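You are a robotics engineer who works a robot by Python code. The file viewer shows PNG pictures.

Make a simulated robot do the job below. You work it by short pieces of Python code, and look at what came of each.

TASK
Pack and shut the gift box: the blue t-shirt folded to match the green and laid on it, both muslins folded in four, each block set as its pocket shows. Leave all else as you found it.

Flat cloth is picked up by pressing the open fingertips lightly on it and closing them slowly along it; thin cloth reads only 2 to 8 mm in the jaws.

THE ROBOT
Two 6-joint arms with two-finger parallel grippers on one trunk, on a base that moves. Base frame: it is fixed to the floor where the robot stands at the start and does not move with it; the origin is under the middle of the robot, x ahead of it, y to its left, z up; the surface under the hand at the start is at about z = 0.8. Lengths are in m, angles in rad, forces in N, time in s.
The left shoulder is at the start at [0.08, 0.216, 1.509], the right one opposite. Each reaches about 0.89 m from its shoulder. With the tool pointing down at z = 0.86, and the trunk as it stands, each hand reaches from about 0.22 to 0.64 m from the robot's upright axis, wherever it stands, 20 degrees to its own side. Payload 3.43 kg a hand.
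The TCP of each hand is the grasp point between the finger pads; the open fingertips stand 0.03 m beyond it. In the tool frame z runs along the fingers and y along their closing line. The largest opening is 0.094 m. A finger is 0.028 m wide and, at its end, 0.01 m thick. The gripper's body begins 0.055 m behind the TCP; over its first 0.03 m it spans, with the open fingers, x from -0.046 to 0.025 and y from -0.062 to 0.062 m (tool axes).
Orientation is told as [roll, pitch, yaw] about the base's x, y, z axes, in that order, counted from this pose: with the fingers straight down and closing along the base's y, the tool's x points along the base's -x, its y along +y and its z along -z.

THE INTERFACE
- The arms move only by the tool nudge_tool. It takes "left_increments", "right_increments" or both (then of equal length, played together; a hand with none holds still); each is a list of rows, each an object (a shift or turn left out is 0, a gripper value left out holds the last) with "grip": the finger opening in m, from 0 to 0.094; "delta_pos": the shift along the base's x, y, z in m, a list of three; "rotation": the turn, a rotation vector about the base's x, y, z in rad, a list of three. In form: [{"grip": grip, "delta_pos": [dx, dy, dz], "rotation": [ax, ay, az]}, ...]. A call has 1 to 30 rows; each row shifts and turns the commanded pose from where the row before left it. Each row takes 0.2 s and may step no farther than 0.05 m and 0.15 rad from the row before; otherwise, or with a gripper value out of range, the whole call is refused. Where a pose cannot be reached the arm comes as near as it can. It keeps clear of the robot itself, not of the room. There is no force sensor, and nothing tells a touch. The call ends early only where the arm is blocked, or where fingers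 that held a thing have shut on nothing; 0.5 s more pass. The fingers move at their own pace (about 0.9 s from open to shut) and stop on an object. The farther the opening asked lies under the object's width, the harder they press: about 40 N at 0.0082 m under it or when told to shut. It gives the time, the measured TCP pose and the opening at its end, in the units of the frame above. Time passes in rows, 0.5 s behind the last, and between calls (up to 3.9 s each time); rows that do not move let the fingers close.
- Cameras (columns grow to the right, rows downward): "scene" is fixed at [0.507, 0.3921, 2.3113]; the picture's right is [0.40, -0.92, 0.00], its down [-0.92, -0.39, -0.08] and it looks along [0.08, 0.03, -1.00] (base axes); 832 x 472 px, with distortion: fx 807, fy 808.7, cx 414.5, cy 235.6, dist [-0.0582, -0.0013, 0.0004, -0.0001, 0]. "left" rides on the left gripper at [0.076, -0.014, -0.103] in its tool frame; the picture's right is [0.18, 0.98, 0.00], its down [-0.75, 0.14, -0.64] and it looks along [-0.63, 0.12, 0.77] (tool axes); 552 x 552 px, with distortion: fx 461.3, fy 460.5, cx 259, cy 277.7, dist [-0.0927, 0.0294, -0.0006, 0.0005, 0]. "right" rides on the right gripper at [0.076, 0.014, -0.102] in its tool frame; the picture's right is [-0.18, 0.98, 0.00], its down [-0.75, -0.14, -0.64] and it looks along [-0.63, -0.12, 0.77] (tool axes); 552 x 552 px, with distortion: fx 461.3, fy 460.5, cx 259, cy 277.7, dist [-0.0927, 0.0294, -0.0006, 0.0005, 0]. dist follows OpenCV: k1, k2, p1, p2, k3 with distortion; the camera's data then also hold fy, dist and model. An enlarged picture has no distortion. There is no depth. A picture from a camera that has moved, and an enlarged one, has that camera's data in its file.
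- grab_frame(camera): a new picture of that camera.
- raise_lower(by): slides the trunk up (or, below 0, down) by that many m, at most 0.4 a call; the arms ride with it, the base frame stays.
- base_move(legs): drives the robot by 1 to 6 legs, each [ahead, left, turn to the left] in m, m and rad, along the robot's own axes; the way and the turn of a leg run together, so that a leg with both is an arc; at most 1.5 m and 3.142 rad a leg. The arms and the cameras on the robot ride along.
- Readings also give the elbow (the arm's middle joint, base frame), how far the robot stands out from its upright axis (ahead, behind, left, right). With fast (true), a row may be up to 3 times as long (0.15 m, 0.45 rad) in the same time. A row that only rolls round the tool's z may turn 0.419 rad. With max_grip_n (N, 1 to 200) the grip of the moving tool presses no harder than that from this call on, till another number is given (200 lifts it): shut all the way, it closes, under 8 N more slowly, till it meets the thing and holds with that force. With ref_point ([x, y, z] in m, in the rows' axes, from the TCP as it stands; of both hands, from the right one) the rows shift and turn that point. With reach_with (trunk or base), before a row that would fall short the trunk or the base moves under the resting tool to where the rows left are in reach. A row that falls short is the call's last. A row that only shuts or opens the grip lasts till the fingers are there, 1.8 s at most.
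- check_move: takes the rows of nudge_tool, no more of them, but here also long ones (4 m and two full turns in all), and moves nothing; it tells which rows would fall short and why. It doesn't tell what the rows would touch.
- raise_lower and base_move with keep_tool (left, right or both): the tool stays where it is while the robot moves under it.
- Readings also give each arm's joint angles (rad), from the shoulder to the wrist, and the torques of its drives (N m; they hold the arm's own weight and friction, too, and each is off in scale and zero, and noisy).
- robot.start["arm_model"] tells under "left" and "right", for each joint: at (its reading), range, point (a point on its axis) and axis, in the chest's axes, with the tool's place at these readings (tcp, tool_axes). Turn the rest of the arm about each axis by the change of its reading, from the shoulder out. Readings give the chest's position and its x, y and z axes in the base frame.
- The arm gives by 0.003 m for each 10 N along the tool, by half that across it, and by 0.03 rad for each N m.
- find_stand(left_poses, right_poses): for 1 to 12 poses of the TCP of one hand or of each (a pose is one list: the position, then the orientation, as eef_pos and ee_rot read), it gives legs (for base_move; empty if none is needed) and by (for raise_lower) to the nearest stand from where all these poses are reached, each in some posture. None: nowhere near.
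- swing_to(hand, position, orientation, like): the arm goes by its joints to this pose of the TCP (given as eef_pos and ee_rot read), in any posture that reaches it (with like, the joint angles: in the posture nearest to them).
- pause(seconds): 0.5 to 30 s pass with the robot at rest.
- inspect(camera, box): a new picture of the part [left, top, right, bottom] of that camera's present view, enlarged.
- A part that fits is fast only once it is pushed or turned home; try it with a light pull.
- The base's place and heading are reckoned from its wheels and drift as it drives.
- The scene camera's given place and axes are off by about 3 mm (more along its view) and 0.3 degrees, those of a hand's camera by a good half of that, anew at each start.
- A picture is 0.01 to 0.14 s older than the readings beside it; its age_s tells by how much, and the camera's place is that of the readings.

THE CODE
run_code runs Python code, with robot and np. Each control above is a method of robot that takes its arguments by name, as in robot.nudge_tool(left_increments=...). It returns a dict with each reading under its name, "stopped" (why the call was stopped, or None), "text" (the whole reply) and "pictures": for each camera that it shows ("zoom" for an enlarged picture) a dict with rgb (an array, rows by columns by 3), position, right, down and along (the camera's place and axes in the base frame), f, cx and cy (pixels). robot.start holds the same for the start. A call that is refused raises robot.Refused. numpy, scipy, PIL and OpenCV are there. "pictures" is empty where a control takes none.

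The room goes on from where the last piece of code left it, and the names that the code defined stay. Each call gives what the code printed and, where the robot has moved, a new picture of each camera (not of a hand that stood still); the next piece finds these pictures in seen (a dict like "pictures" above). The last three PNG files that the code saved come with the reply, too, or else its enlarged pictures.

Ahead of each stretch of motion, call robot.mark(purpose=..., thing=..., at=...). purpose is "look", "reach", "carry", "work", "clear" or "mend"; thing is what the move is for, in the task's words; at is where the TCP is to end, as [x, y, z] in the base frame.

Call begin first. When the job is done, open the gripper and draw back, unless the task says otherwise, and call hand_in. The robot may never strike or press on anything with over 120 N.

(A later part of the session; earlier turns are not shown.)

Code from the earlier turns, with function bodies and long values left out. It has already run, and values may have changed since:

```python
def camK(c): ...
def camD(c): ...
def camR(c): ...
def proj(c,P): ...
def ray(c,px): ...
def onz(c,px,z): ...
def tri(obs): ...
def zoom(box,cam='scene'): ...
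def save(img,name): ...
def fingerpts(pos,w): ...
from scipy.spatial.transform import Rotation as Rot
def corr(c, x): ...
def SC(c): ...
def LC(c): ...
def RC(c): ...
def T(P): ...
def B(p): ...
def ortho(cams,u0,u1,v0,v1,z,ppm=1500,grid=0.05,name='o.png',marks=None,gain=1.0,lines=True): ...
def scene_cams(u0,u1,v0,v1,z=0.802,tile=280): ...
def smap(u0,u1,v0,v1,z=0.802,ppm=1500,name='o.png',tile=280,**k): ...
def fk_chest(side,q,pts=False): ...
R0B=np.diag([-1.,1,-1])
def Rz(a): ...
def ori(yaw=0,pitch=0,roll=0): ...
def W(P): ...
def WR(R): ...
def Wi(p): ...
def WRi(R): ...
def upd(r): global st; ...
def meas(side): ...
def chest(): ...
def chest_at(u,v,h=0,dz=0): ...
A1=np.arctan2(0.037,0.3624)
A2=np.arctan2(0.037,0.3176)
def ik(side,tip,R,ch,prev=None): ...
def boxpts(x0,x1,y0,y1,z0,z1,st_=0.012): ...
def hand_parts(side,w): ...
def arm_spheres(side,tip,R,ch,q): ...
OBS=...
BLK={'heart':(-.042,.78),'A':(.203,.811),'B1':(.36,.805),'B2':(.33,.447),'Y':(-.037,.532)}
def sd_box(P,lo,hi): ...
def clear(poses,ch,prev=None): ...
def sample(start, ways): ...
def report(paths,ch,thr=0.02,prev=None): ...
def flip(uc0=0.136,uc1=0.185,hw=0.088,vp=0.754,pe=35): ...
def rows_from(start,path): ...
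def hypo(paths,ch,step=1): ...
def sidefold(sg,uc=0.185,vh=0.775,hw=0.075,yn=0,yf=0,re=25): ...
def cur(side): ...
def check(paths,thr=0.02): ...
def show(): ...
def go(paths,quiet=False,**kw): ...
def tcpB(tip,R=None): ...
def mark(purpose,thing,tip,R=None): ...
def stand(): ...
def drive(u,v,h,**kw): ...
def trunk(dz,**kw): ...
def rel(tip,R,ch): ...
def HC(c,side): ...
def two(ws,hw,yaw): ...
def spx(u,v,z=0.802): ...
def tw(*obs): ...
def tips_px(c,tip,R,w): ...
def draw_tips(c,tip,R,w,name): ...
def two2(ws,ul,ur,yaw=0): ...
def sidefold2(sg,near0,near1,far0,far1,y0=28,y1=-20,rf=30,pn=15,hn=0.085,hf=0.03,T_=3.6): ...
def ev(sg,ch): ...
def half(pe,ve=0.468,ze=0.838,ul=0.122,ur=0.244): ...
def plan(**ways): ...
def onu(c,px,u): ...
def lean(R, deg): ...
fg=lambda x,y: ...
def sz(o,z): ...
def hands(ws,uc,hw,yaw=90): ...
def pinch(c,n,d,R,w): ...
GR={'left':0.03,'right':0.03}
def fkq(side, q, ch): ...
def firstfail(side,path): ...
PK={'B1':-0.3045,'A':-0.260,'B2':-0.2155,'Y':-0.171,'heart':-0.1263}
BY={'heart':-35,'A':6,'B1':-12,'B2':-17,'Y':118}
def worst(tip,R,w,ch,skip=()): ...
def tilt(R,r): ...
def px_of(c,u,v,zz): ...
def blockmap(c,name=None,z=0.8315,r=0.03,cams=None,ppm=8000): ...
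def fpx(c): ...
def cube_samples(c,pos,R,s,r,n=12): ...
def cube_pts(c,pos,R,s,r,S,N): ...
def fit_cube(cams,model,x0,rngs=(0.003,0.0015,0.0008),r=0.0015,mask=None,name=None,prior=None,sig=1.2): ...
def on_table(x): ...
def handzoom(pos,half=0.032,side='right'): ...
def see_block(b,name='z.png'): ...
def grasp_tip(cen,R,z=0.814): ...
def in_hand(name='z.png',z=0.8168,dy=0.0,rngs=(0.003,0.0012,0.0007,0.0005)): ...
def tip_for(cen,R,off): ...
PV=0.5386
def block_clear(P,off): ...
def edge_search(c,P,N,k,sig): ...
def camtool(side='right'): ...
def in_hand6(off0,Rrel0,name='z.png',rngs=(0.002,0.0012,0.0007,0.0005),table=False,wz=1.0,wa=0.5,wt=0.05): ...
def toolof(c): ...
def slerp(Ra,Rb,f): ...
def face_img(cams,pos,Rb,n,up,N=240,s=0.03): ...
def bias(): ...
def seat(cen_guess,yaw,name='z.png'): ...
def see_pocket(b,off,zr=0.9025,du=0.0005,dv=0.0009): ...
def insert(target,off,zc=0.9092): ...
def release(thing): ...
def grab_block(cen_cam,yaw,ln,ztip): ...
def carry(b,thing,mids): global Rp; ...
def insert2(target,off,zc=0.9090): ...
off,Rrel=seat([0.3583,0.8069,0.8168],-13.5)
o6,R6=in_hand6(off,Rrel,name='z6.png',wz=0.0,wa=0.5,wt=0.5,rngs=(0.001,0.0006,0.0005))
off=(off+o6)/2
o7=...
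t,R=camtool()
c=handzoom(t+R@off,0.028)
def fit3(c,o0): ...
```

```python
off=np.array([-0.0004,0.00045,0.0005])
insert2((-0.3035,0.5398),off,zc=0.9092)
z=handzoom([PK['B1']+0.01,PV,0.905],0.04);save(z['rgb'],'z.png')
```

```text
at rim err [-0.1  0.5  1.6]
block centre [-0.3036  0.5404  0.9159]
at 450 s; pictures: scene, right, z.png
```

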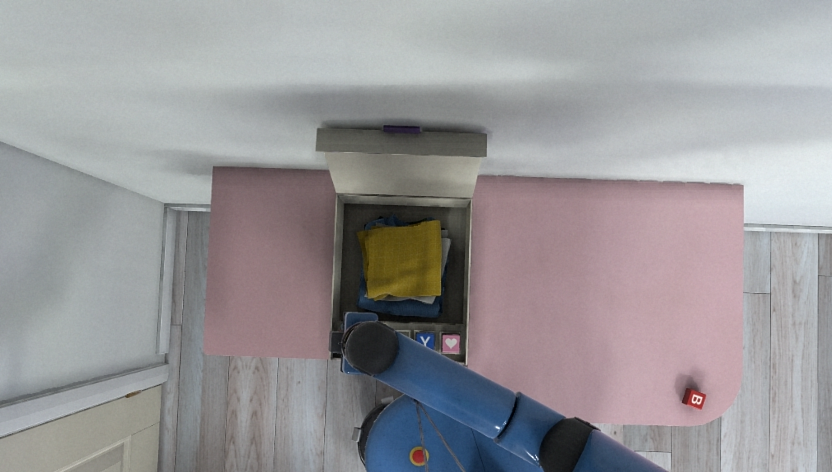

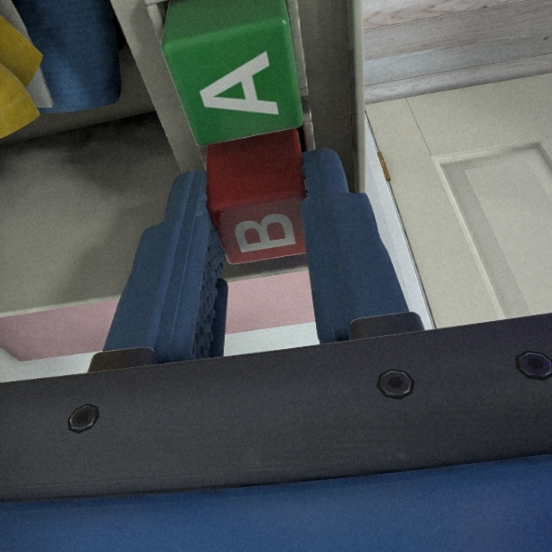

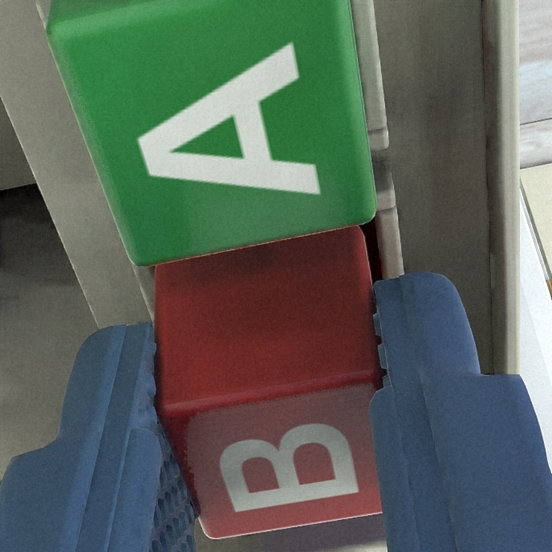

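```python
show()
cen=see_pocket('B1',off,du=0.0019,dv=0.0009)
```

```text
left tip [-0.5226  0.29    0.9989] w 0.0295  tq [0.18, 5.46, -0.04, 6.55, 0.2, 0.19, 0.0]
right tip [-0.3022  0.5426  0.9158] w 0.0288  err mm [-0.1  0.5  1.6] rot 0.000 tq [-0.71, 17.15, -0.67, 11.36, 0.33, 0.23, 0.15]
t 450.3 stopped None
block centre [-0.3036  0.5403  0.916 ] green at -0.3026 0.5395
block up [0.001 0.008 1.   ] yaw 89.73
at 451 s; pictures: h.png, z.png
```

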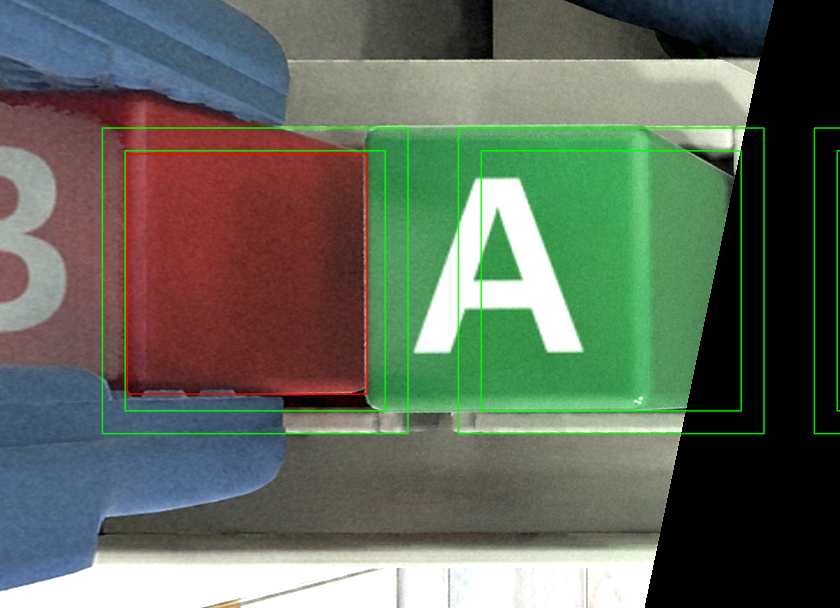

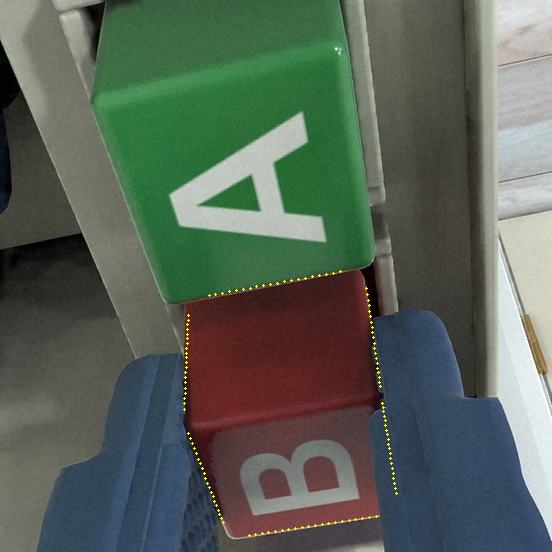

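```python
t,R,_=cur('right')
go(plan(right=[(0.2,t+[-0.0002,-0.0009,0]),(0.8,t+[-0.0002,-0.0009,-0.0066])]))
t,R=camtool();print(np.round(t+R@off,4))
z=handzoom([PK['B1']+0.01,PV,0.905],0.04);save(z['rgb'],'z.png')
```

```text
left tip [-0.5229  0.2904  0.9987] w 0.0295  tq [0.34, 5.81, -0.07, 6.8, 0.21, 0.09, -0.02]
right tip [-0.3023  0.5414  0.9077] w 0.0288  err mm [-0.   0.3  0.1] rot 0.002 tq [-0.69, 18.92, -0.18, 10.37, 0.23, 0.11, 0.16]
t 451.9 stopped None
[-0.3038  0.5392  0.9078]
at 452 s; pictures: scene, right, z.png
```

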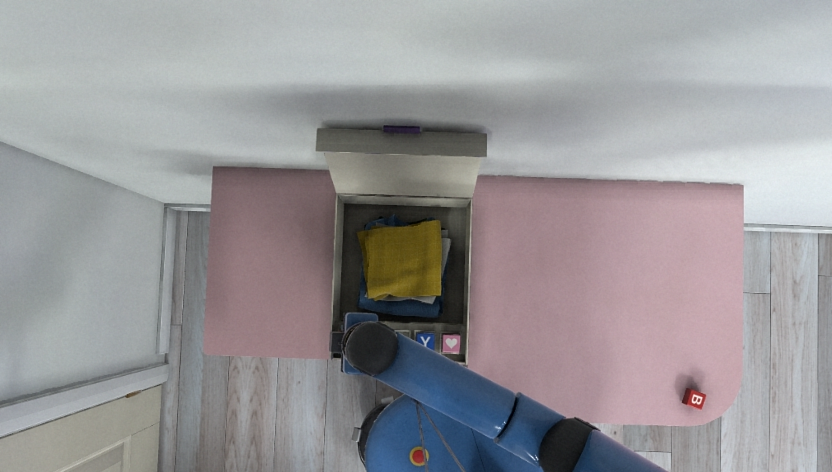

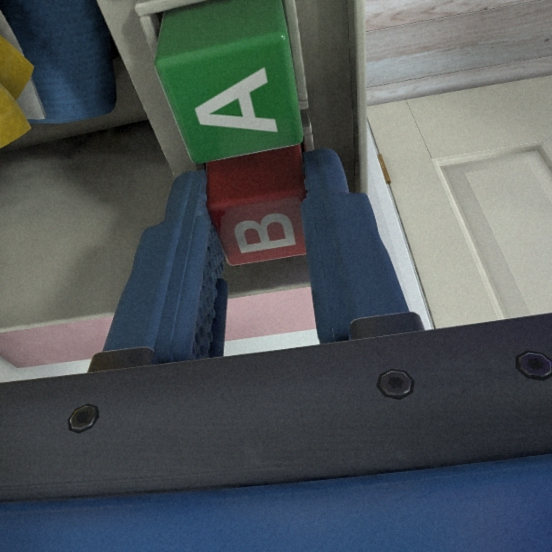

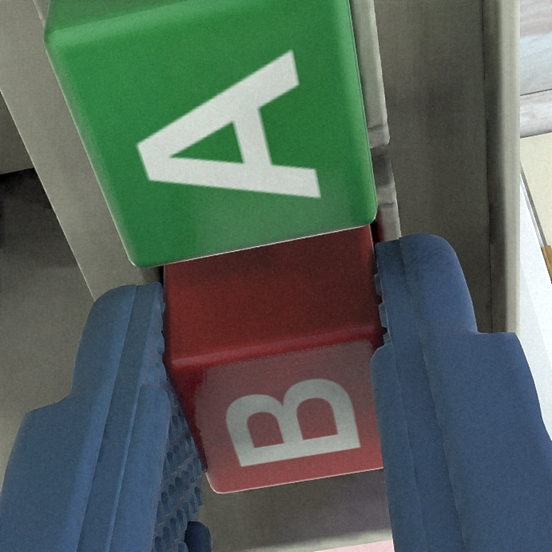

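```python
release('B block')
OBS['set2']=([-0.320,0.522,0.894],[-0.244,0.556,0.925])
RB=lean(ori(BY['B2']),-7);gB=grasp_tip([*BLK['B2'],0.8168],RB,0.8145);hov=gB-0.045*RB[:,2]
waysR=[(0.9,[-0.170,0.562,0.966],lean(ori(72),-11),0.048),(1.9,[0.010,0.590,0.945],lean(ori(42,3),-8),0.048),(2.9,[0.200,0.565,0.905],lean(ori(12,3),-8),0.048),(3.8,hov+[-0.014,0.024,0.014],lean(ori(-13),-7),0.048),(4.4,hov,RB,0.048)]
P=plan(right=waysR)
if check(P):
    mark('reach','B block',gB,RB)
    go(P)
    x,y=see_block('B2')
    _=smap(-0.34,-0.09,0.495,0.585,z=0.924,ppm=4000,grid=0.01,name='o.png',lines=False)
```

```text
({'l:ik': (0.086, 0), 'r:body': (-0.024, 21)}, {'left': 0.0, 'right': 0.2})
right max step 0.041 0.114; right hand would fall short: row 14, 15, 16, 17, 18, 19, 20, 21, 22 (row 14: the arm would meet the robot's body; short by 0.026 m and 0.07 rad; no clear posture reaches the last pose from here; it does with the base 0.0 m ahead and -0.1 to the left; it does with the tool turned by [0.349, 0.384, 0.052] rad about the base axes; with reach_with the robot looks for a place from which the rows are in reach)
at 454 s; pictures: scene, right
```

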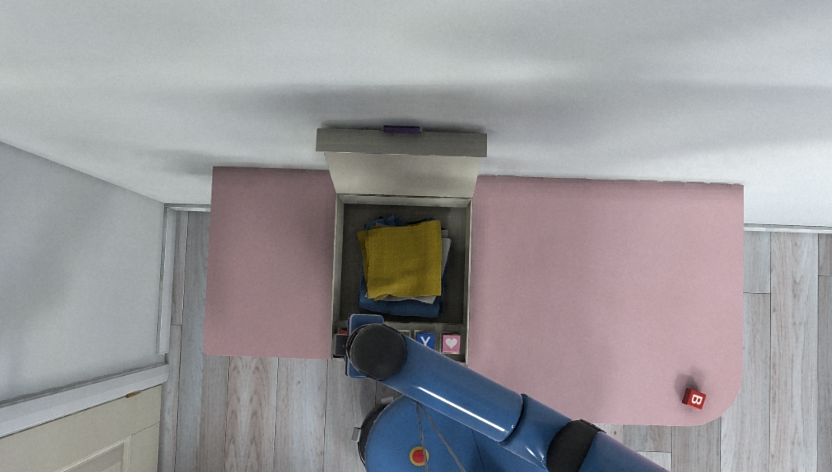

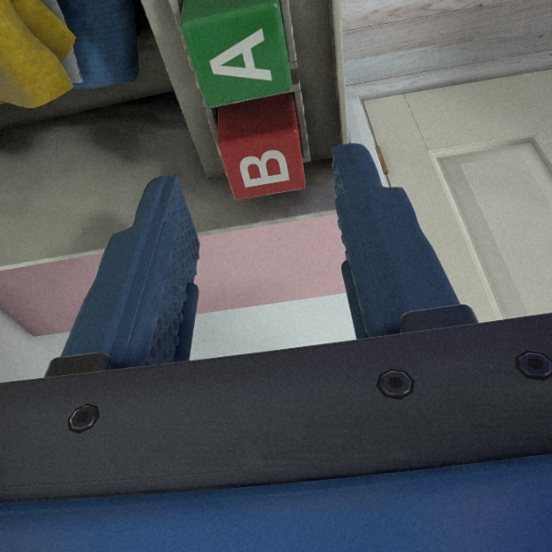

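```python
z=zoom([360,110,445,160],'scene');save(np.clip(z['rgb']*1.4,0,255).astype(np.uint8),'z.png');zt=SC(z)
z2=zoom([305,110,500,220],'scene');save(np.clip(z2['rgb']*1.3,0,255).astype(np.uint8),'z2.png');zl=SC(z2)
print(T(zt['position']))
ch=chest()
for yaw in (0.3,0.6,0.9,1.2,1.5):
    qs=[np.array([yaw,q2,0,1.75-0.55*q2,0,0,0]) for q2 in np.linspace(0.0,-0.725,30)]
    path=[]
    for qq in qs:
        w_,el=fkq('right',qq,ch)
        Rr=Rz(-yaw+np.radians(20))@ori(45,15)
        path.append((w_+0.235*Rr[:,2],Rr,0.04))
    i,why=firstfail('right',path)
    print(yaw,i,why,None if i is None else np.round(qs[i][1],3))
```

```text
[-0.1831  0.6149  2.309 ]
0.3 22 the arm would meet the robot's body -0.55
0.6 12 the arm would meet the robot's body -0.3
0.9 10 the arm would meet the robot's body -0.25
1.2 0 the arm would meet the robot's body 0.0
1.5 0 the arm would meet the robot's body 0.0
at 454 s; pictures: scene, z.png, z2.png
```

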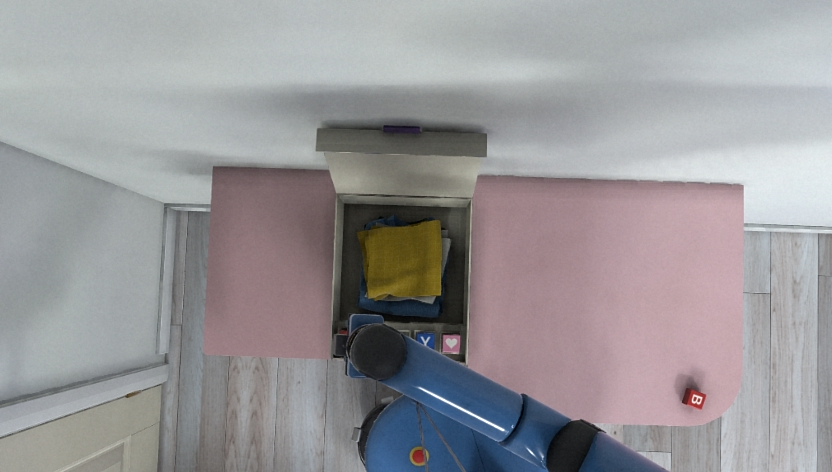

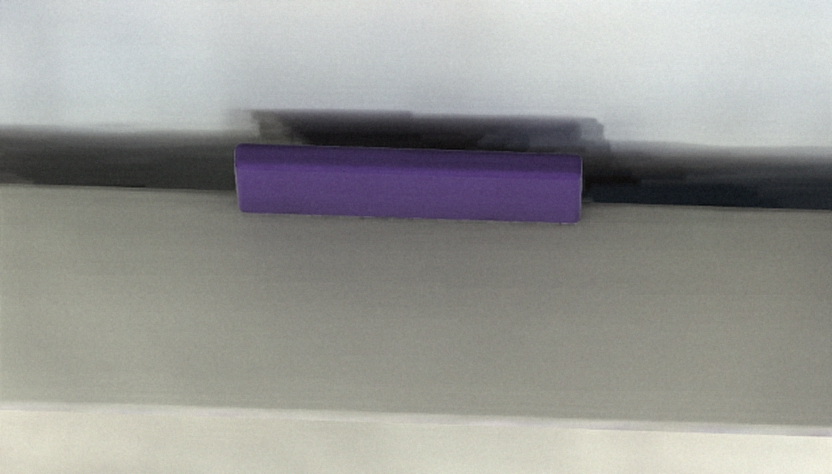

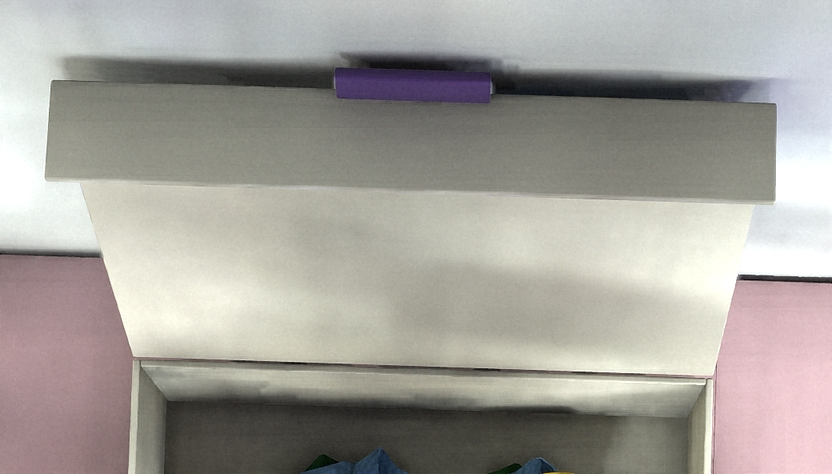

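```python
HV,HZ=0.791,0.9275
def lidframe(th):
    a=np.radians(th);return np.array([0,-np.cos(a),np.sin(a)]),np.array([0,-np.sin(a),-np.cos(a)])
def fork(th,r,gam,u=-0.112,dn=0.0):
    e,n=lidframe(th);g=np.radians(gam)
    z=-np.cos(g)*np.array([1.,0,0])-np.sin(g)*n;x=e;y=np.cross(z,x)
    return np.array([u,HV,HZ])+r*e+dn*n,np.c_[x,y,z]
poses=[]
R=lean(ori(BY['B2']),-4);poses+=[([*BLK['B2'],0.814],R),([*BLK['B2'],0.865],R),([0.2,0.58,0.91],ori(20,4))]
R=lean(ori(90),-4);poses+=[([PK['B2'],0.5416,0.905],R),([PK['B2'],0.5416,0.965],R),([-0.1,0.56,0.968],ori(75,3))]
poses+=[fork(99.5,0.15,25),fork(99.5,0.15,25,u=-0.06),fork(80,0.17,12),fork(60,0.2,5),fork(30,0.22,0),fork(3,0.235,0),fork(3,0.235,0,u=-0.06)]
def score(c_):
    m=9;wh=None
    for i,(t,R) in enumerate(poses):
        q,mg,j=ik('right',t,R,c_);e=q[3]-A1-A2
        el=fkq('right',q,c_)[1]
        vals=[mg,q[0]+0.97,(e-0.35) if mg>0 else mg,(-0.178-el[1])*5 if q[0]>0 and el[0]<0.15 else 9]
        k=int(np.argmin(vals))
        if vals[k]<m:m=vals[k];wh=(i,k,j)
    return round(float(m),3),wh
out=[]
s0=stand()
for u in np.arange(-0.08,0.07,0.02):
  for v in (0.06,0.09,0.12,0.15,0.18,0.195):
    for h in (0,5,10,15,20):
        m,wh=score(chest_at(u,v,h,-0.02))
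        out.append((m,round(u,2),v,h,round(np.hypot(u-s0[0],v-s0[1])+0.003*abs(h-s0[2]),3),wh))
for o in sorted([o for o in out if o[0]>0.05],key=lambda o:o[4])[:16]:print(o)
for d in (0.06,0.08,0.10,0.12):
    a=np.radians(s0[2]);print(d,score(chest_at(s0[0]+d*np.sin(a),s0[1]-d*np.cos(a),s0[2],-0.02)))
```

```text
(0.093, np.float64(-0.08), 0.09, 20, np.float64(0.13), (1, 3, 5))
(0.055, np.float64(0.0), 0.12, 0, np.float64(0.133), (1, 3, 5))
(0.058, np.float64(-0.02), 0.12, 0, np.float64(0.135), (1, 3, 5))
(0.063, np.float64(0.02), 0.12, 0, np.float64(0.136), (1, 3, 5))
(0.07, np.float64(-0.04), 0.06, 20, np.float64(0.139), (1, 3, 5))
(0.07, np.float64(-0.04), 0.12, 0, np.float64(0.142), (1, 3, 5))
(0.106, np.float64(-0.08), 0.09, 15, np.float64(0.144), (1, 3, 5))
(0.125, np.float64(-0.06), 0.06, 20, np.float64(0.146), (1, 3, 5))
(0.085, np.float64(-0.06), 0.09, 10, np.float64(0.148), (1, 3, 5))
(0.054, np.float64(0.0), 0.09, 5, np.float64(0.148), (6, 2, 3))
(0.062, np.float64(-0.02), 0.06, 15, np.float64(0.149), (1, 3, 5))
(0.075, np.float64(-0.02), 0.09, 5, np.float64(0.149), (1, 3, 5))
(0.079, np.float64(-0.08), 0.12, 5, np.float64(0.151), (1, 3, 5))
(0.092, np.float64(-0.06), 0.12, 0, np.float64(0.153), (1, 3, 5))
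(0.1, np.float64(-0.04), 0.06, 15, np.float64(0.153), (1, 3, 5))
(0.146, np.float64(-0.08), 0.06, 20, np.float64(0.155), (5, 0, 5))
0.06 (-0.344, (1, 3, 5))
0.08 (-0.276, (1, 3, 5))
0.1 (-0.207, (1, 3, 5))
0.12 (-0.138, (1, 3, 5))
at 454 s; pictures: none, as the robot has not moved
```

```python
def dry(ways,start,ch_):
    p=sample(start,ways);print(report({'right':p},ch_));print(hypo({'right':p},ch_,step=max(1,len(p)//26+1)))
for S in [(-0.025,0.11,1),(-0.035,0.105,2)]:
    c_=chest_at(*S,-0.021);print(S,score(c_))
    RB=lean(ori(BY['B2']),-3);gB=grasp_tip([*BLK['B2'],0.8168],RB,0.814)
    st0=(np.array([-0.19,0.53,0.95]),lean(ori(71),-14),0.046)
    ways=[(1.0,[-0.03,0.545,0.955],lean(ori(45,3),-8)),(2.0,[0.18,0.53,0.91],lean(ori(12,3),-5)),(3.0,gB-0.045*RB[:,2],RB),(4.0,gB,RB)]
    dry(ways,st0,c_)
    ways=[(1.0,[-0.06,0.56,0.968],ori(75,3)),(2.0,[PK['B2'],0.5416,0.965],lean(ori(90),-3)),(3.0,[PK['B2'],0.5416,0.905],lean(ori(90),-3))]
    dry(ways,st0,c_)
```

```text
(-0.025, 0.11, 1) (0.073, (1, 3, 5))
({'r:tipz': (0.011, 19), 'r:B2': (0.004, 17)}, {'right': 0.13})
every row is in reach
({'r:shelf': (0.002, 14), 'r:set': (0.014, 14), 'r:set2': (0.015, 13)}, {'right': 0.12})
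every row is in reach
(-0.035, 0.105, 2) (0.082, (1, 3, 5))
({'r:tipz': (0.011, 19), 'r:B2': (0.004, 17)}, {'right': 0.13})
every row is in reach
({'r:shelf': (0.002, 14), 'r:set': (0.014, 14), 'r:set2': (0.015, 13)}, {'right': 0.11})
every row is in reach
at 454 s; pictures: scene
```

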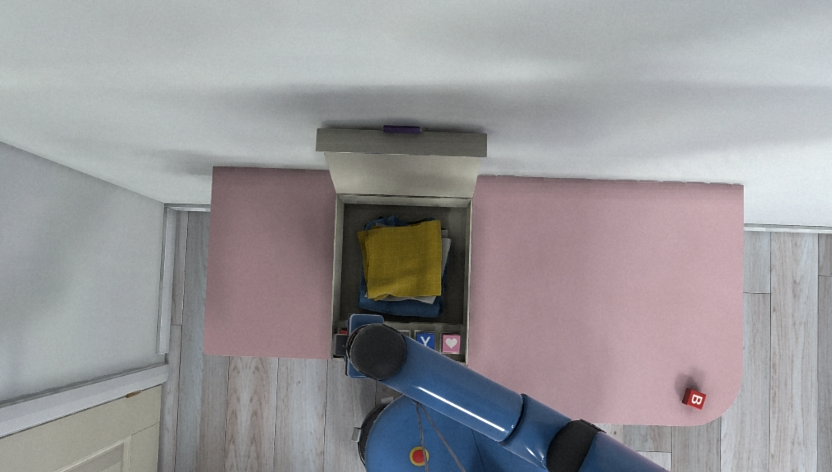

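```python
RB=lean(ori(BY['B2']),-3);gB=grasp_tip([*BLK['B2'],0.8168],RB,0.814);hov=gB-0.048*RB[:,2]
mark('reach','B block',gB,RB)
r=drive(-0.03,0.107,1.5);show()
t,R=meas('right');GR['right']=0.046
ways=[(1.0,[-0.04,0.545,0.958],lean(ori(47,2),-9),0.05),(2.0,[0.15,0.535,0.925],lean(ori(16,3),-5),0.052),(2.9,hov+[-0.025,0.018,0.012],lean(ori(-12),-3),0.052),(3.5,hov,RB,0.052)]
P=plan(right=ways)
if not r['stopped'] and check(P):
    go(P)
    x,y=see_block('B2')
    _=smap(-0.34,-0.09,0.495,0.585,z=0.924,ppm=4000,grid=0.01,name='o.png',lines=False)
```

```text
stand [-0.0302  0.1064  1.3891 -0.0205] None
left tip [-0.4934  0.3606  0.9998] w 0.0295  tq [0.61, 4.86, -0.02, 6.81, 0.31, 0.14, -0.05]
right tip [-0.1956  0.5273  0.9518] w 0.0468  tq [-0.71, 15.25, -0.07, 11.18, 0.14, 0.05, 0.1]
t 456.4 stopped None
({'l:ik': (0.082, 0)}, {'left': 0.0, 'right': 0.13})
right max step 0.044 0.124; every row is in reach
left tip [-0.4937  0.3613  0.9996] w 0.0295  tq [0.14, 5.16, -0.03, 6.65, 0.2, 0.16, 0.0]
right tip [0.327  0.4447 0.8616] w 0.0526  err mm [-0.9  0.3 -0.3] rot 0.004 tq [0.11, 6.76, -0.64, 10.98, 0.05, -0.11, -0.08]
t 460.5 stopped None
B2 free z [  0.3287   0.4485 -17.2867   0.8165] 0.054 1.0
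B2 fixed z [  0.3287   0.4484 -17.3655] 0.048 1.0 scene [0.3286 0.4467] -18.0
at 460 s; pictures: scene, right, left, z.png, o.png
```

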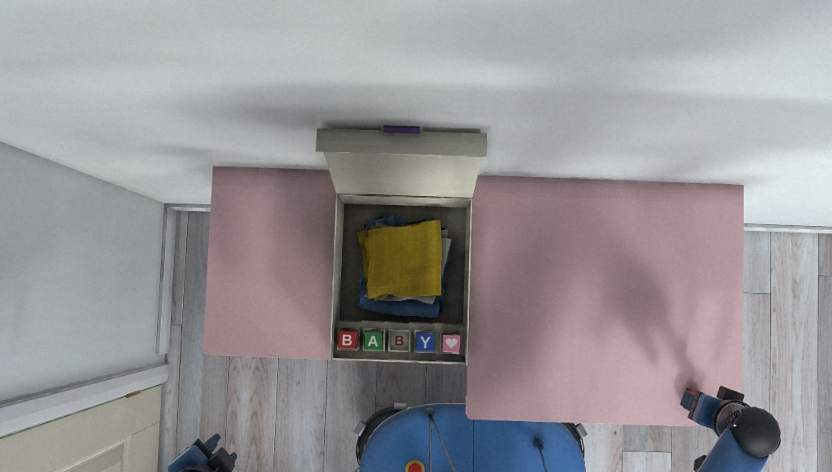

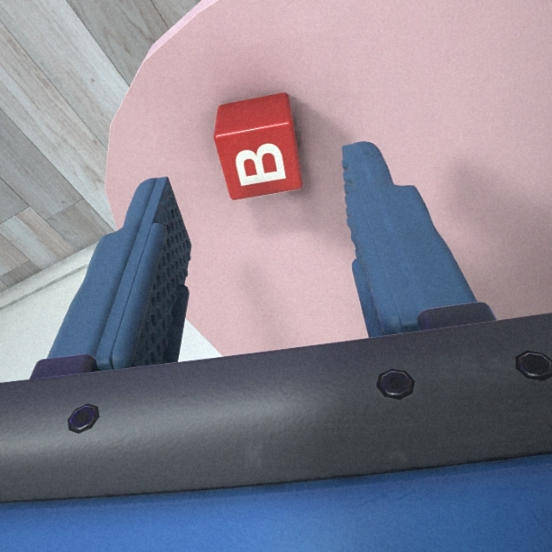

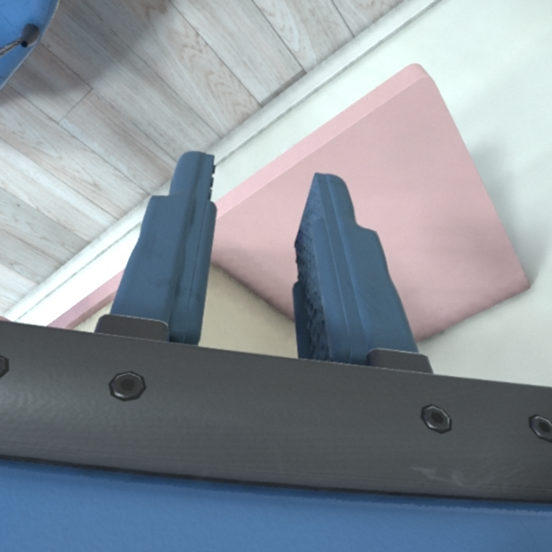

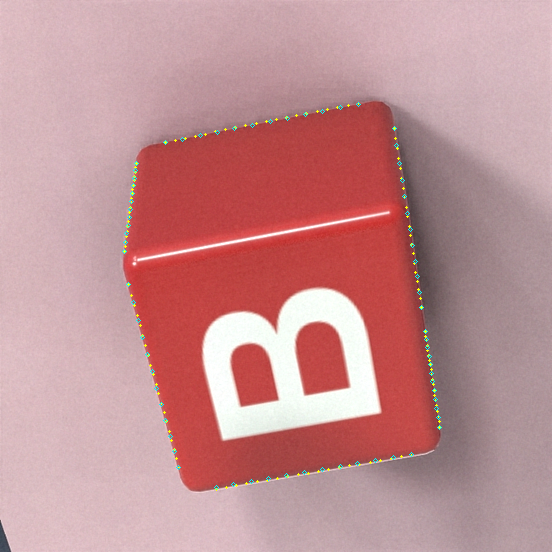

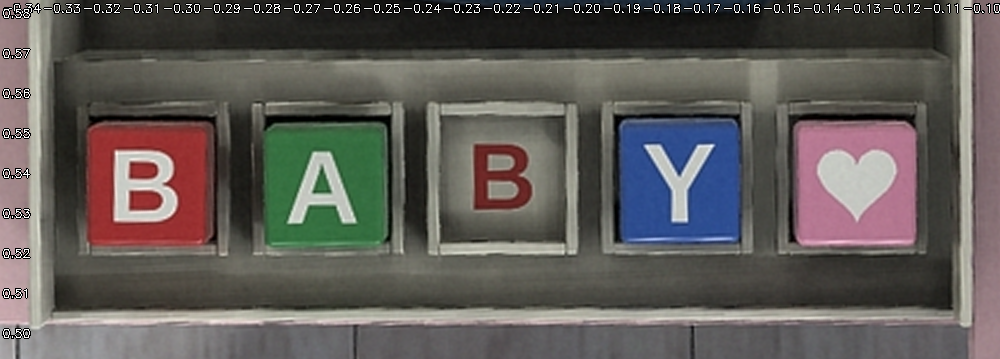

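```python
grab_block((0.3287,0.4484),-17.4,-3,0.8137)
off,Rrel=seat([0.3287,0.4484,0.8168],-17.4)
```

```text
({'l:ik': (0.082, 0), 'r:tipz': (0.011, 5), 'r:B2': (-0.01, 10)}, {'left': 0.0, 'right': 0.04})
right max step 0.012 0.004; every row is in reach
left tip [-0.4938  0.3613  0.9996] w 0.0295  tq [0.19, 5.21, -0.04, 6.62, 0.22, 0.15, 0.0]
right tip [0.3304 0.4483 0.8136] w 0.0288  err mm [ 1.2 -0.2 -0.1] rot 0.006 tq [-0.24, 5.13, -1.05, 10.4, 0.21, -0.05, 0.04]
t 464.4 stopped None
block [  0.3299   0.4478 -17.2065] 0.024 0.85 in tool mm [ 0.45  0.19 -3.15] tool yaw -17.42
at 464 s; pictures: scene, right, z.png
```

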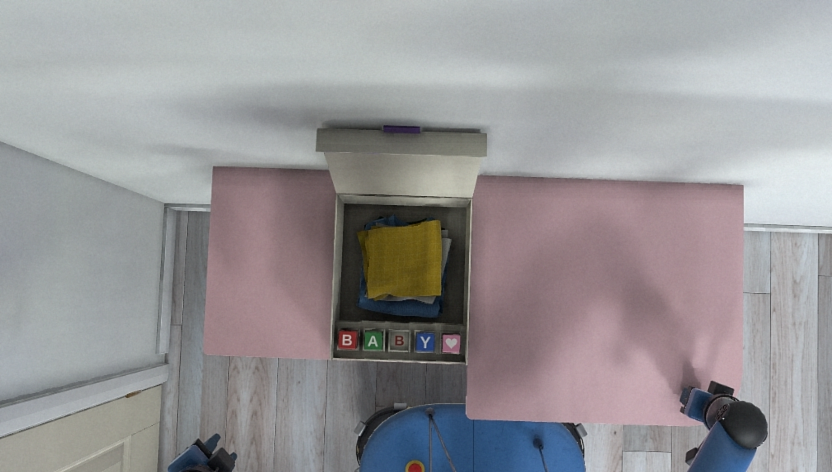

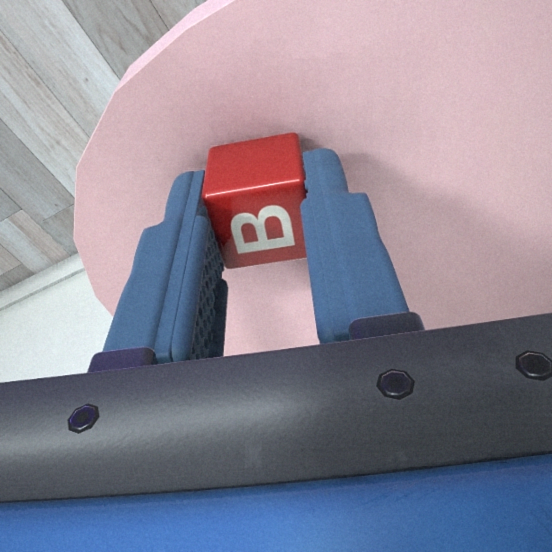

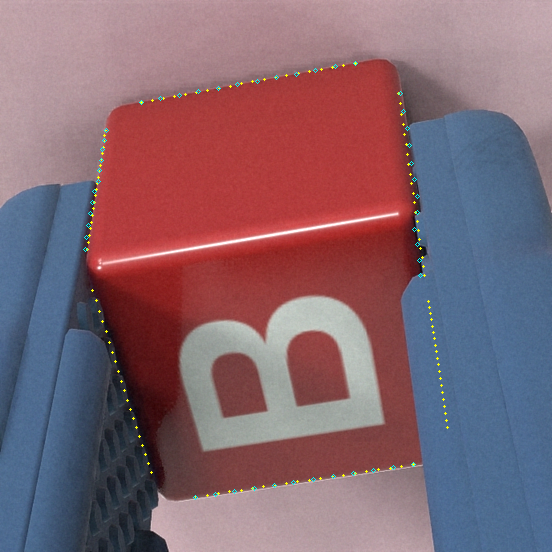

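```python
off[1]=0.0003;PVT=0.5415
if carry('B2','B block',[(1.5,[0.215,0.510,0.915],0.25),(2.4,[0.050,0.545,0.958],0.58),(3.2,[-0.115,0.546,0.968],0.9)]):
    cen=see_pocket('B2',off,du=0.0005,dv=0.0009)
```

```text
0.0292 [0.967, 0.968, 0.968, 0.966, 0.963, 0.96, 0.957, 0.953, 0.947, 0.938, 0.929, 0.922, 0.919, 0.919]
({'l:ik': (0.082, 0), 'r:shelf': (0.017, 30), 'r:set': (0.013, 28), 'r:set2': (0.015, 30), 'r:tipz': (0.018, 0)}, {'left': 0.0, 'right': 0.1})
right max step 0.036 0.139; every row is in reach
left tip [-0.4939  0.3614  0.9995] w 0.0295  tq [0.12, 5.26, -0.07, 6.66, 0.2, 0.15, 0.0]
right tip [-0.2147  0.5426  0.9188] w 0.0288  err mm [ 0.2  0.8 -0.5] rot 0.004 tq [-0.32, 20.17, 0.71, 11.13, 0.23, 0.04, 0.03]
t 471.2 stopped None
block centre [-0.2148  0.5405  0.9223] green at -0.215 0.5395
block up [-0.     0.005  1.   ] yaw 90.02
at 471 s; pictures: scene, right, h.png, z.png
```

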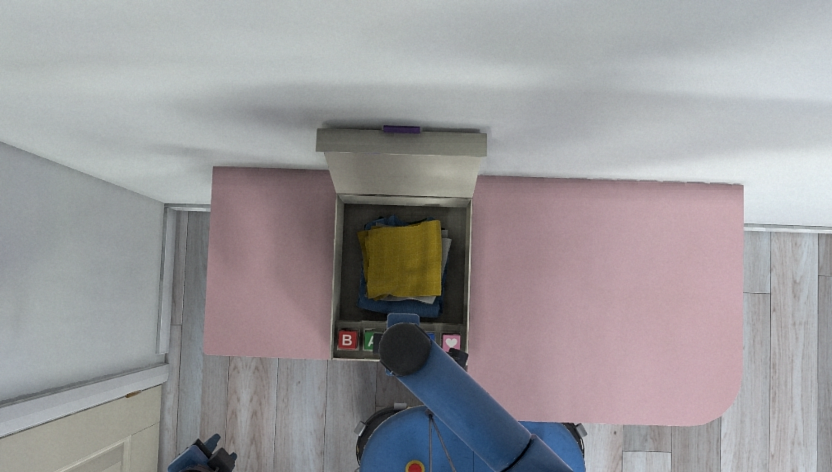

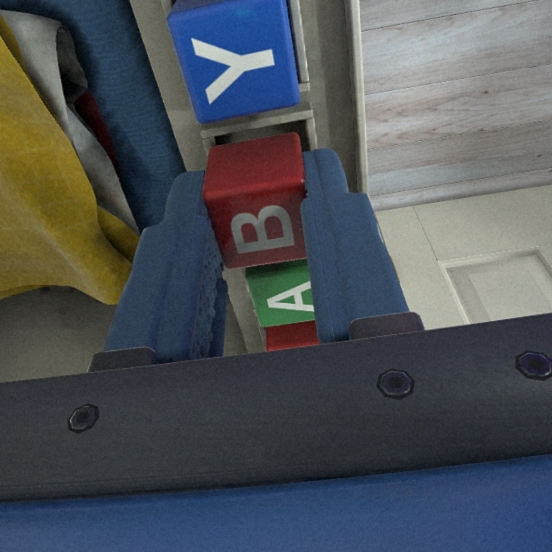

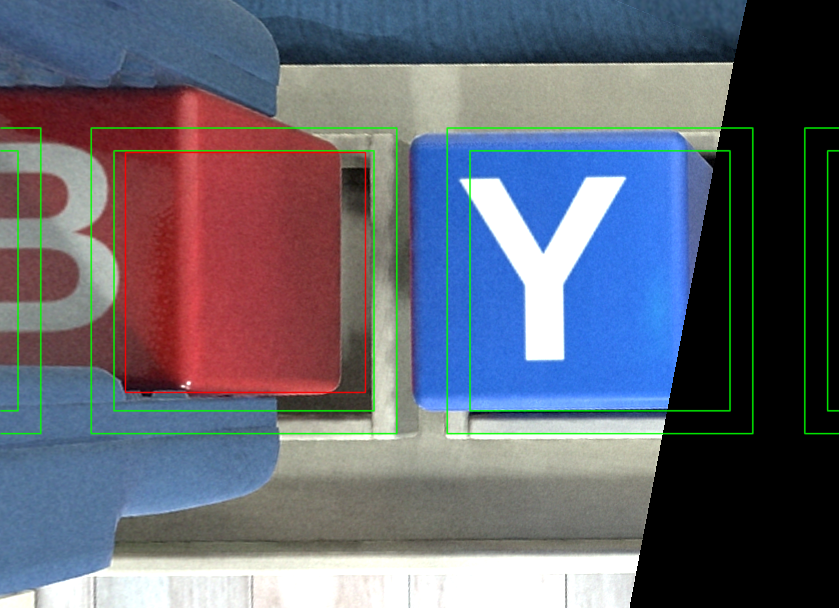

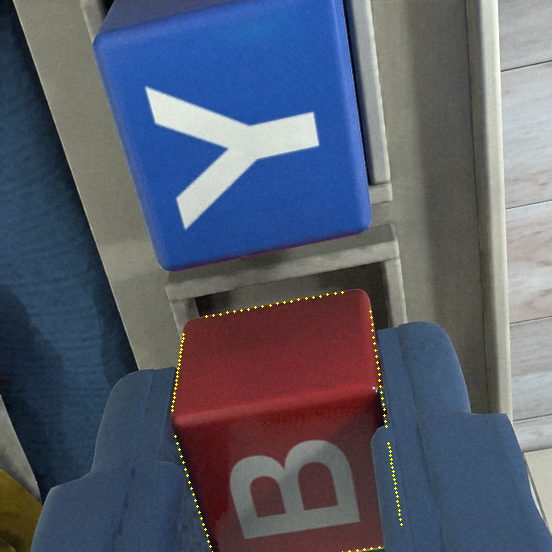

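```python
t,R=meas('right');tc,Rc=camtool()
d=np.array([-0.2157,0.5390,0.9088])-(tc+Rc@off)
t0,R0,_=cur('right')
go(plan(right=[(0.4,t0+[d[0],d[1],-0.0015]),(1.4,t0+d),(1.6,)]))
t,R=camtool();print(np.round(t+R@off,4))
z=handzoom([PK['B2']+0.01,PV,0.905],0.04);save(z['rgb'],'z.png')
```

```text
left tip [-0.4939  0.3613  0.9995] w 0.0295  tq [0.2, 5.2, -0.01, 6.63, 0.21, 0.16, 0.0]
right tip [-0.2156  0.541   0.9055] w 0.0288  err mm [ 0.2  0.8 -0.3] rot 0.003 tq [-0.4, 20.65, -0.18, 11.46, 0.17, -0.14, 0.05]
t 472.9 stopped None
[-0.2157  0.539   0.909 ]
at 473 s; pictures: scene, right, z.png
```

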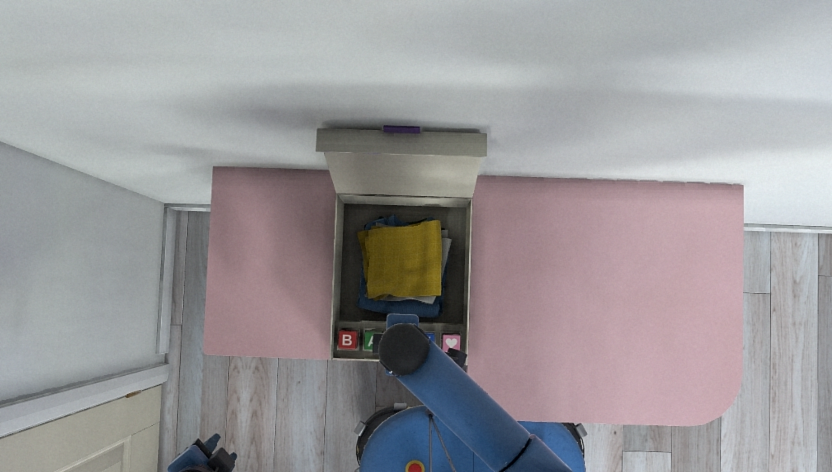

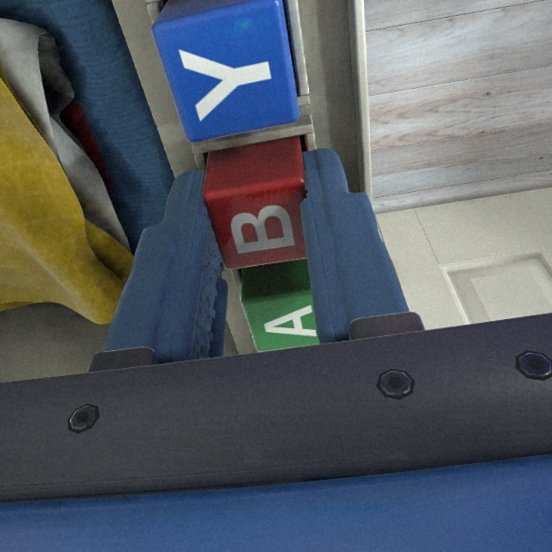

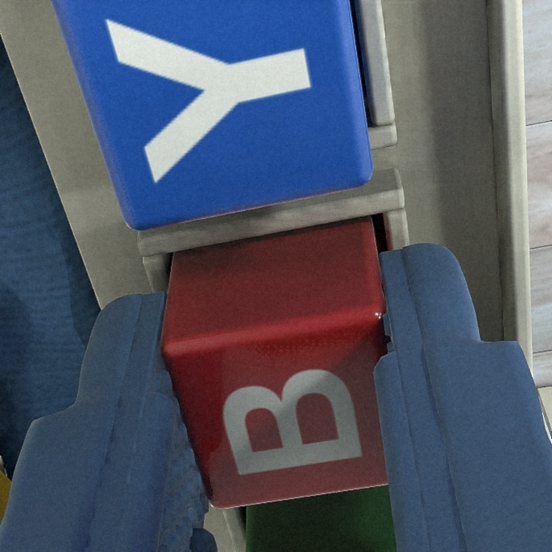

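```python
def fork(th,r,gam,u=-0.110,dn=0.0):
    e,n=lidframe(th);g=np.radians(gam)
    z=-np.cos(g)*np.array([1.,0,0])-np.sin(g)*n;x=-e;y=np.cross(z,x)
    return np.array([u,HV,HZ])+r*e+dn*n,np.c_[x,y,z]
tp,Rp_=fork(99.5,0.15,14,u=-0.066,dn=0.016)
print(np.round(tp,4),np.round(Rp_,2))
t,R=meas('right');st0=(t-0.044*R[:,2],R,0.046)
ways1=[(1.0,[-0.140,0.590,0.990],slerp(R,Rp_,0.25),0.046),(2.0,[-0.068,0.690,1.040],slerp(R,Rp_,0.58),0.046),(2.9,[-0.054,0.775,1.068],slerp(R,Rp_,0.9),0.046),(3.6,tp,Rp_,0.046)]
ch=chest();p1=sample(st0,ways1);print(report({'right':p1},ch));print(hypo({'right':p1},ch))
print(np.round(ik('right',tp,Rp_,ch)[0],2))
arc=[(0.8,*fork(99.5,0.15,14,dn=0.0135),0.045),(1.8,*fork(92,0.155,10,dn=0.006),0.028),(2.6,*fork(80,0.17,4),0.014),(3.4,*fork(62,0.19,0),0.014),(4.2,*fork(42,0.21,-4),0.014),(5.0,*fork(22,0.228,-8),0.014),(5.8,*fork(9,0.235,-10),0.014),(6.4,*fork(4.5,0.235,-10),0.014),(7.2,*fork(4.5,0.235,-10,u=-0.07),0.014)]
sv={k:OBS.pop(k) for k in('lid1','lid2','lid3','flap')}
p2=sample((tp,Rp_,0.046),arc);print(report({'right':p2},ch));print(hypo({'right':p2},ch,step=2));OBS.update(sv)
for w in arc: print(np.round(w[1],3),np.round(ik('right',w[1],w[2],ch)[0],2))
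```

```text
[-0.066   0.8     1.0781] [[-0.   -0.24 -0.97]
 [-0.17 -0.96  0.24]
 [-0.99  0.16 -0.04]]
({'r:wall': (0.012, 17)}, {'right': 0.14})
every row is in reach
[-0.01  0.66  0.    0.6   1.62 -1.29 -1.73]
({'r:ik': (-0.105, 27), 'r:wall': (0.01, 3), 'r:boxR': (0.002, 32), 'r:set': (0.005, 31)}, {'right': 6.2})
right hand would fall short: row 4, 5, 14, 15, 16, 17, 18, 19 (row 4: the arm is stretched; short by 0.003 m and 0.052 rad; another posture of the arm reaches the last pose; with reach_with the robot looks for a place from which the rows are in reach)
[-0.11   0.802  1.078] [-0.09  0.7   0.    0.52  1.66 -1.22 -1.78]
[-0.11   0.79   1.083] [-0.09  0.75  0.    0.42  1.68 -1.31 -1.96]
[-0.11   0.761  1.095] [-0.08  0.67  0.    0.6   1.64 -1.41 -2.06]
[-0.11   0.702  1.095] [-0.09  0.46  0.    0.98  1.59 -1.46 -2.2 ]
[-0.11   0.635  1.068] [-0.1   0.28  0.    1.2   1.53 -1.48 -2.5 ]
[-0.11   0.58   1.013] [-0.13  0.14  0.    1.27  1.46 -1.45 -2.91]
[-0.11   0.559  0.964] [-0.14  0.1   0.    1.19  1.44 -1.39  3.04]
[-0.11   0.557  0.946] [-0.14  0.11  0.    1.11  1.46 -1.37  2.89]
[-0.07   0.557  0.946] [-0.03  0.1   0.    1.13  1.42 -1.47  2.88]
at 473 s; pictures: scene
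```

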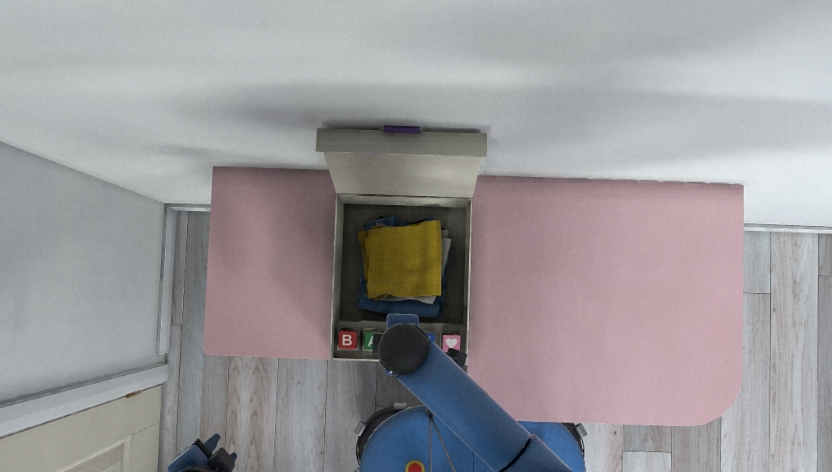

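```python
def fork(th,r,gam,beta=0,u=-0.110,dn=0.0):
    e,n=lidframe(th);g,b=np.radians([gam,beta])
    z0=-np.cos(b)*np.array([1.,0,0])-np.sin(b)*e;x=np.cos(b)*e-np.sin(b)*np.array([1.,0,0])
    z=np.cos(g)*z0-np.sin(g)*n;y=np.cross(z,x)
    return np.array([u,HV,HZ])+r*e+dn*n,np.c_[x,y,z]
tp,Rp_=fork(99.5,0.155,17,15,u=-0.066,dn=0.019)
print(np.round(tp,4),np.round(Rp_,2),np.degrees(Rot.from_matrix(Rp_@R.T).as_rotvec()))
qa=ik('right',*st0[:2],ch)[0];qb=ik('right',tp,Rp_,ch)[0];print(np.round(qa,2),np.round(qb,2))
def fk_full(q,ch):
    w_,el=fkq('right',q,ch);sg=-1
    Rf=Rz(sg*q[0])@Rot.from_rotvec([0,-(q[1]+q[3]),0]).as_matrix()
    M=Rot.from_euler('ZYZ',[sg*q[4],-q[5],sg*q[6]]).as_matrix()
    R=ch[1]@Rf@M@R0B
    return w_+0.235*R[:,2],R
print(np.round(fk_full(qb,ch)[0],4))
pts=[(1.2,[-0.150,0.585,0.992],0.22),(2.4,[-0.075,0.675,1.045],0.54),(3.6,[-0.050,0.765,1.078],0.86)]
ways1=[(tt,p,fk_full(qa+(qb-qa)*f,ch)[1],0.046) for tt,p,f in pts]+[(4.4,tp,Rp_,0.046)]
p1=sample(st0,ways1);print(report({'right':p1},ch));print(hypo({'right':p1},ch))
print(max(np.linalg.norm(r['rotation']) for r in rows_from(st0,p1)))
arc=[(0.8,*fork(99.5,0.15,17,15,dn=0.0125),0.045),(1.8,*fork(92,0.155,13,15,dn=0.006),0.028),(2.6,*fork(80,0.17,7,14),0.016),(3.4,*fork(62,0.19,1,11),0.014),(4.2,*fork(42,0.21,-4,6),0.014),(5.0,*fork(22,0.228,-8,2),0.014),(5.8,*fork(9,0.235,-10),0.014),(6.4,*fork(4.5,0.235,-10),0.014),(7.2,*fork(4.5,0.235,-10,u=-0.07),0.014)]
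sv={k:OBS.pop(k) for k in('lid1','lid2','lid3','flap')}
p2=sample((tp,Rp_,0.046),arc);print(report({'right':p2},ch));print(hypo({'right':p1[::2]+p2[::2]},ch,step=2));OBS.update(sv)
for w in arc: print(np.round(w[1],3),np.round(ik('right',w[1],w[2],ch)[0],2))
```

```text
[-0.066   0.7978  1.0835] [[-0.26  0.28 -0.92]
 [ 0.16  0.96  0.25]
 [ 0.95 -0.08 -0.29]] [101.8949  -9.4309 128.5321]
[-0.82  0.45  0.    1.27  0.03 -1.67 -0.72] [-0.03  0.55  0.    1.01  1.27 -1.26  1.73]
[-0.066   0.7978  1.0835]
({'r:wall': (0.014, 21)}, {'right': 0.15})
every row is in reach
0.20959213924952363
({'r:wall': (0.009, 3), 'r:boxR': (0.002, 32), 'r:set': (0.005, 31)}, {'right': 0.13})
every row is in reach
[-0.11   0.803  1.078] [-0.11  0.59  0.    0.91  1.28 -1.17  1.71]
[-0.11   0.79   1.083] [-0.11  0.57  0.    0.95  1.31 -1.21  1.58]
[-0.11   0.761  1.095] [-0.1   0.51  0.    1.06  1.35 -1.28  1.42]
[-0.11   0.702  1.095] [-0.1   0.35  0.    1.26  1.4  -1.34  1.15]
[-0.11   0.635  1.068] [-0.11  0.21  0.    1.35  1.45 -1.4   0.74]
[-0.11   0.58   1.013] [-0.13  0.12  0.    1.31  1.45 -1.42  0.25]
[-0.11   0.559  0.964] [-0.14  0.1   0.    1.19  1.44 -1.39 -0.1 ]
[-0.11   0.557  0.946] [-0.14  0.11  0.    1.11  1.46 -1.37 -0.25]
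[-0.07   0.557  0.946] [-0.03  0.1   0.    1.13  1.42 -1.47 -0.26]
at 473 s; pictures: scene
```

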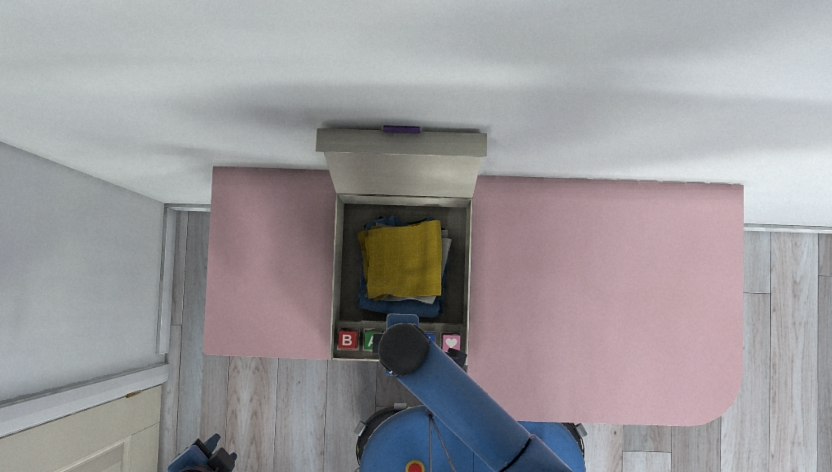

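```python
release('B block')
tp,Rp_=fork(99.5,0.155,17,15,u=-0.066,dn=0.023)
ways1=[(tt,p,fk_full(qa+(qb-qa)*f,ch)[1],0.046) for tt,p,f in [(1.3,[-0.150,0.585,0.992],0.21),(2.7,[-0.075,0.675,1.045],0.53),(4.1,[-0.050,0.762,1.078],0.86)]]+[(5.0,tp,Rp_,0.046)]
P=plan(right=ways1);print(len(P['right']))
if check(P):
    mark('reach','lid',fork(99.5,0.15,17,15,dn=0.0125)[0],Rp_)
    go(P)
    _=smap(-0.35,-0.08,0.49,0.81,z=0.91,ppm=2800,grid=0.02,name='o.png',lines=False,gain=1.25)
```

```text
33
({'l:ik': (0.083, 0), 'r:wall': (0.018, 32)}, {'left': 0.0, 'right': 0.1})
right max step 0.016 0.138; every row is in reach
left tip [-0.4938  0.3613  0.9996] w 0.0295  tq [0.2, 5.28, -0.05, 6.67, 0.22, 0.14, 0.0]
right tip [-0.0663  0.7929  1.0837] w 0.0468  err mm [-0.3 -1.  -0.5] rot 0.005 tq [0.12, 22.99, 0.05, 11.36, 1.54, -0.1, 0.05]
t 484.0 stopped None
at 484 s; pictures: scene, right, o.png
```

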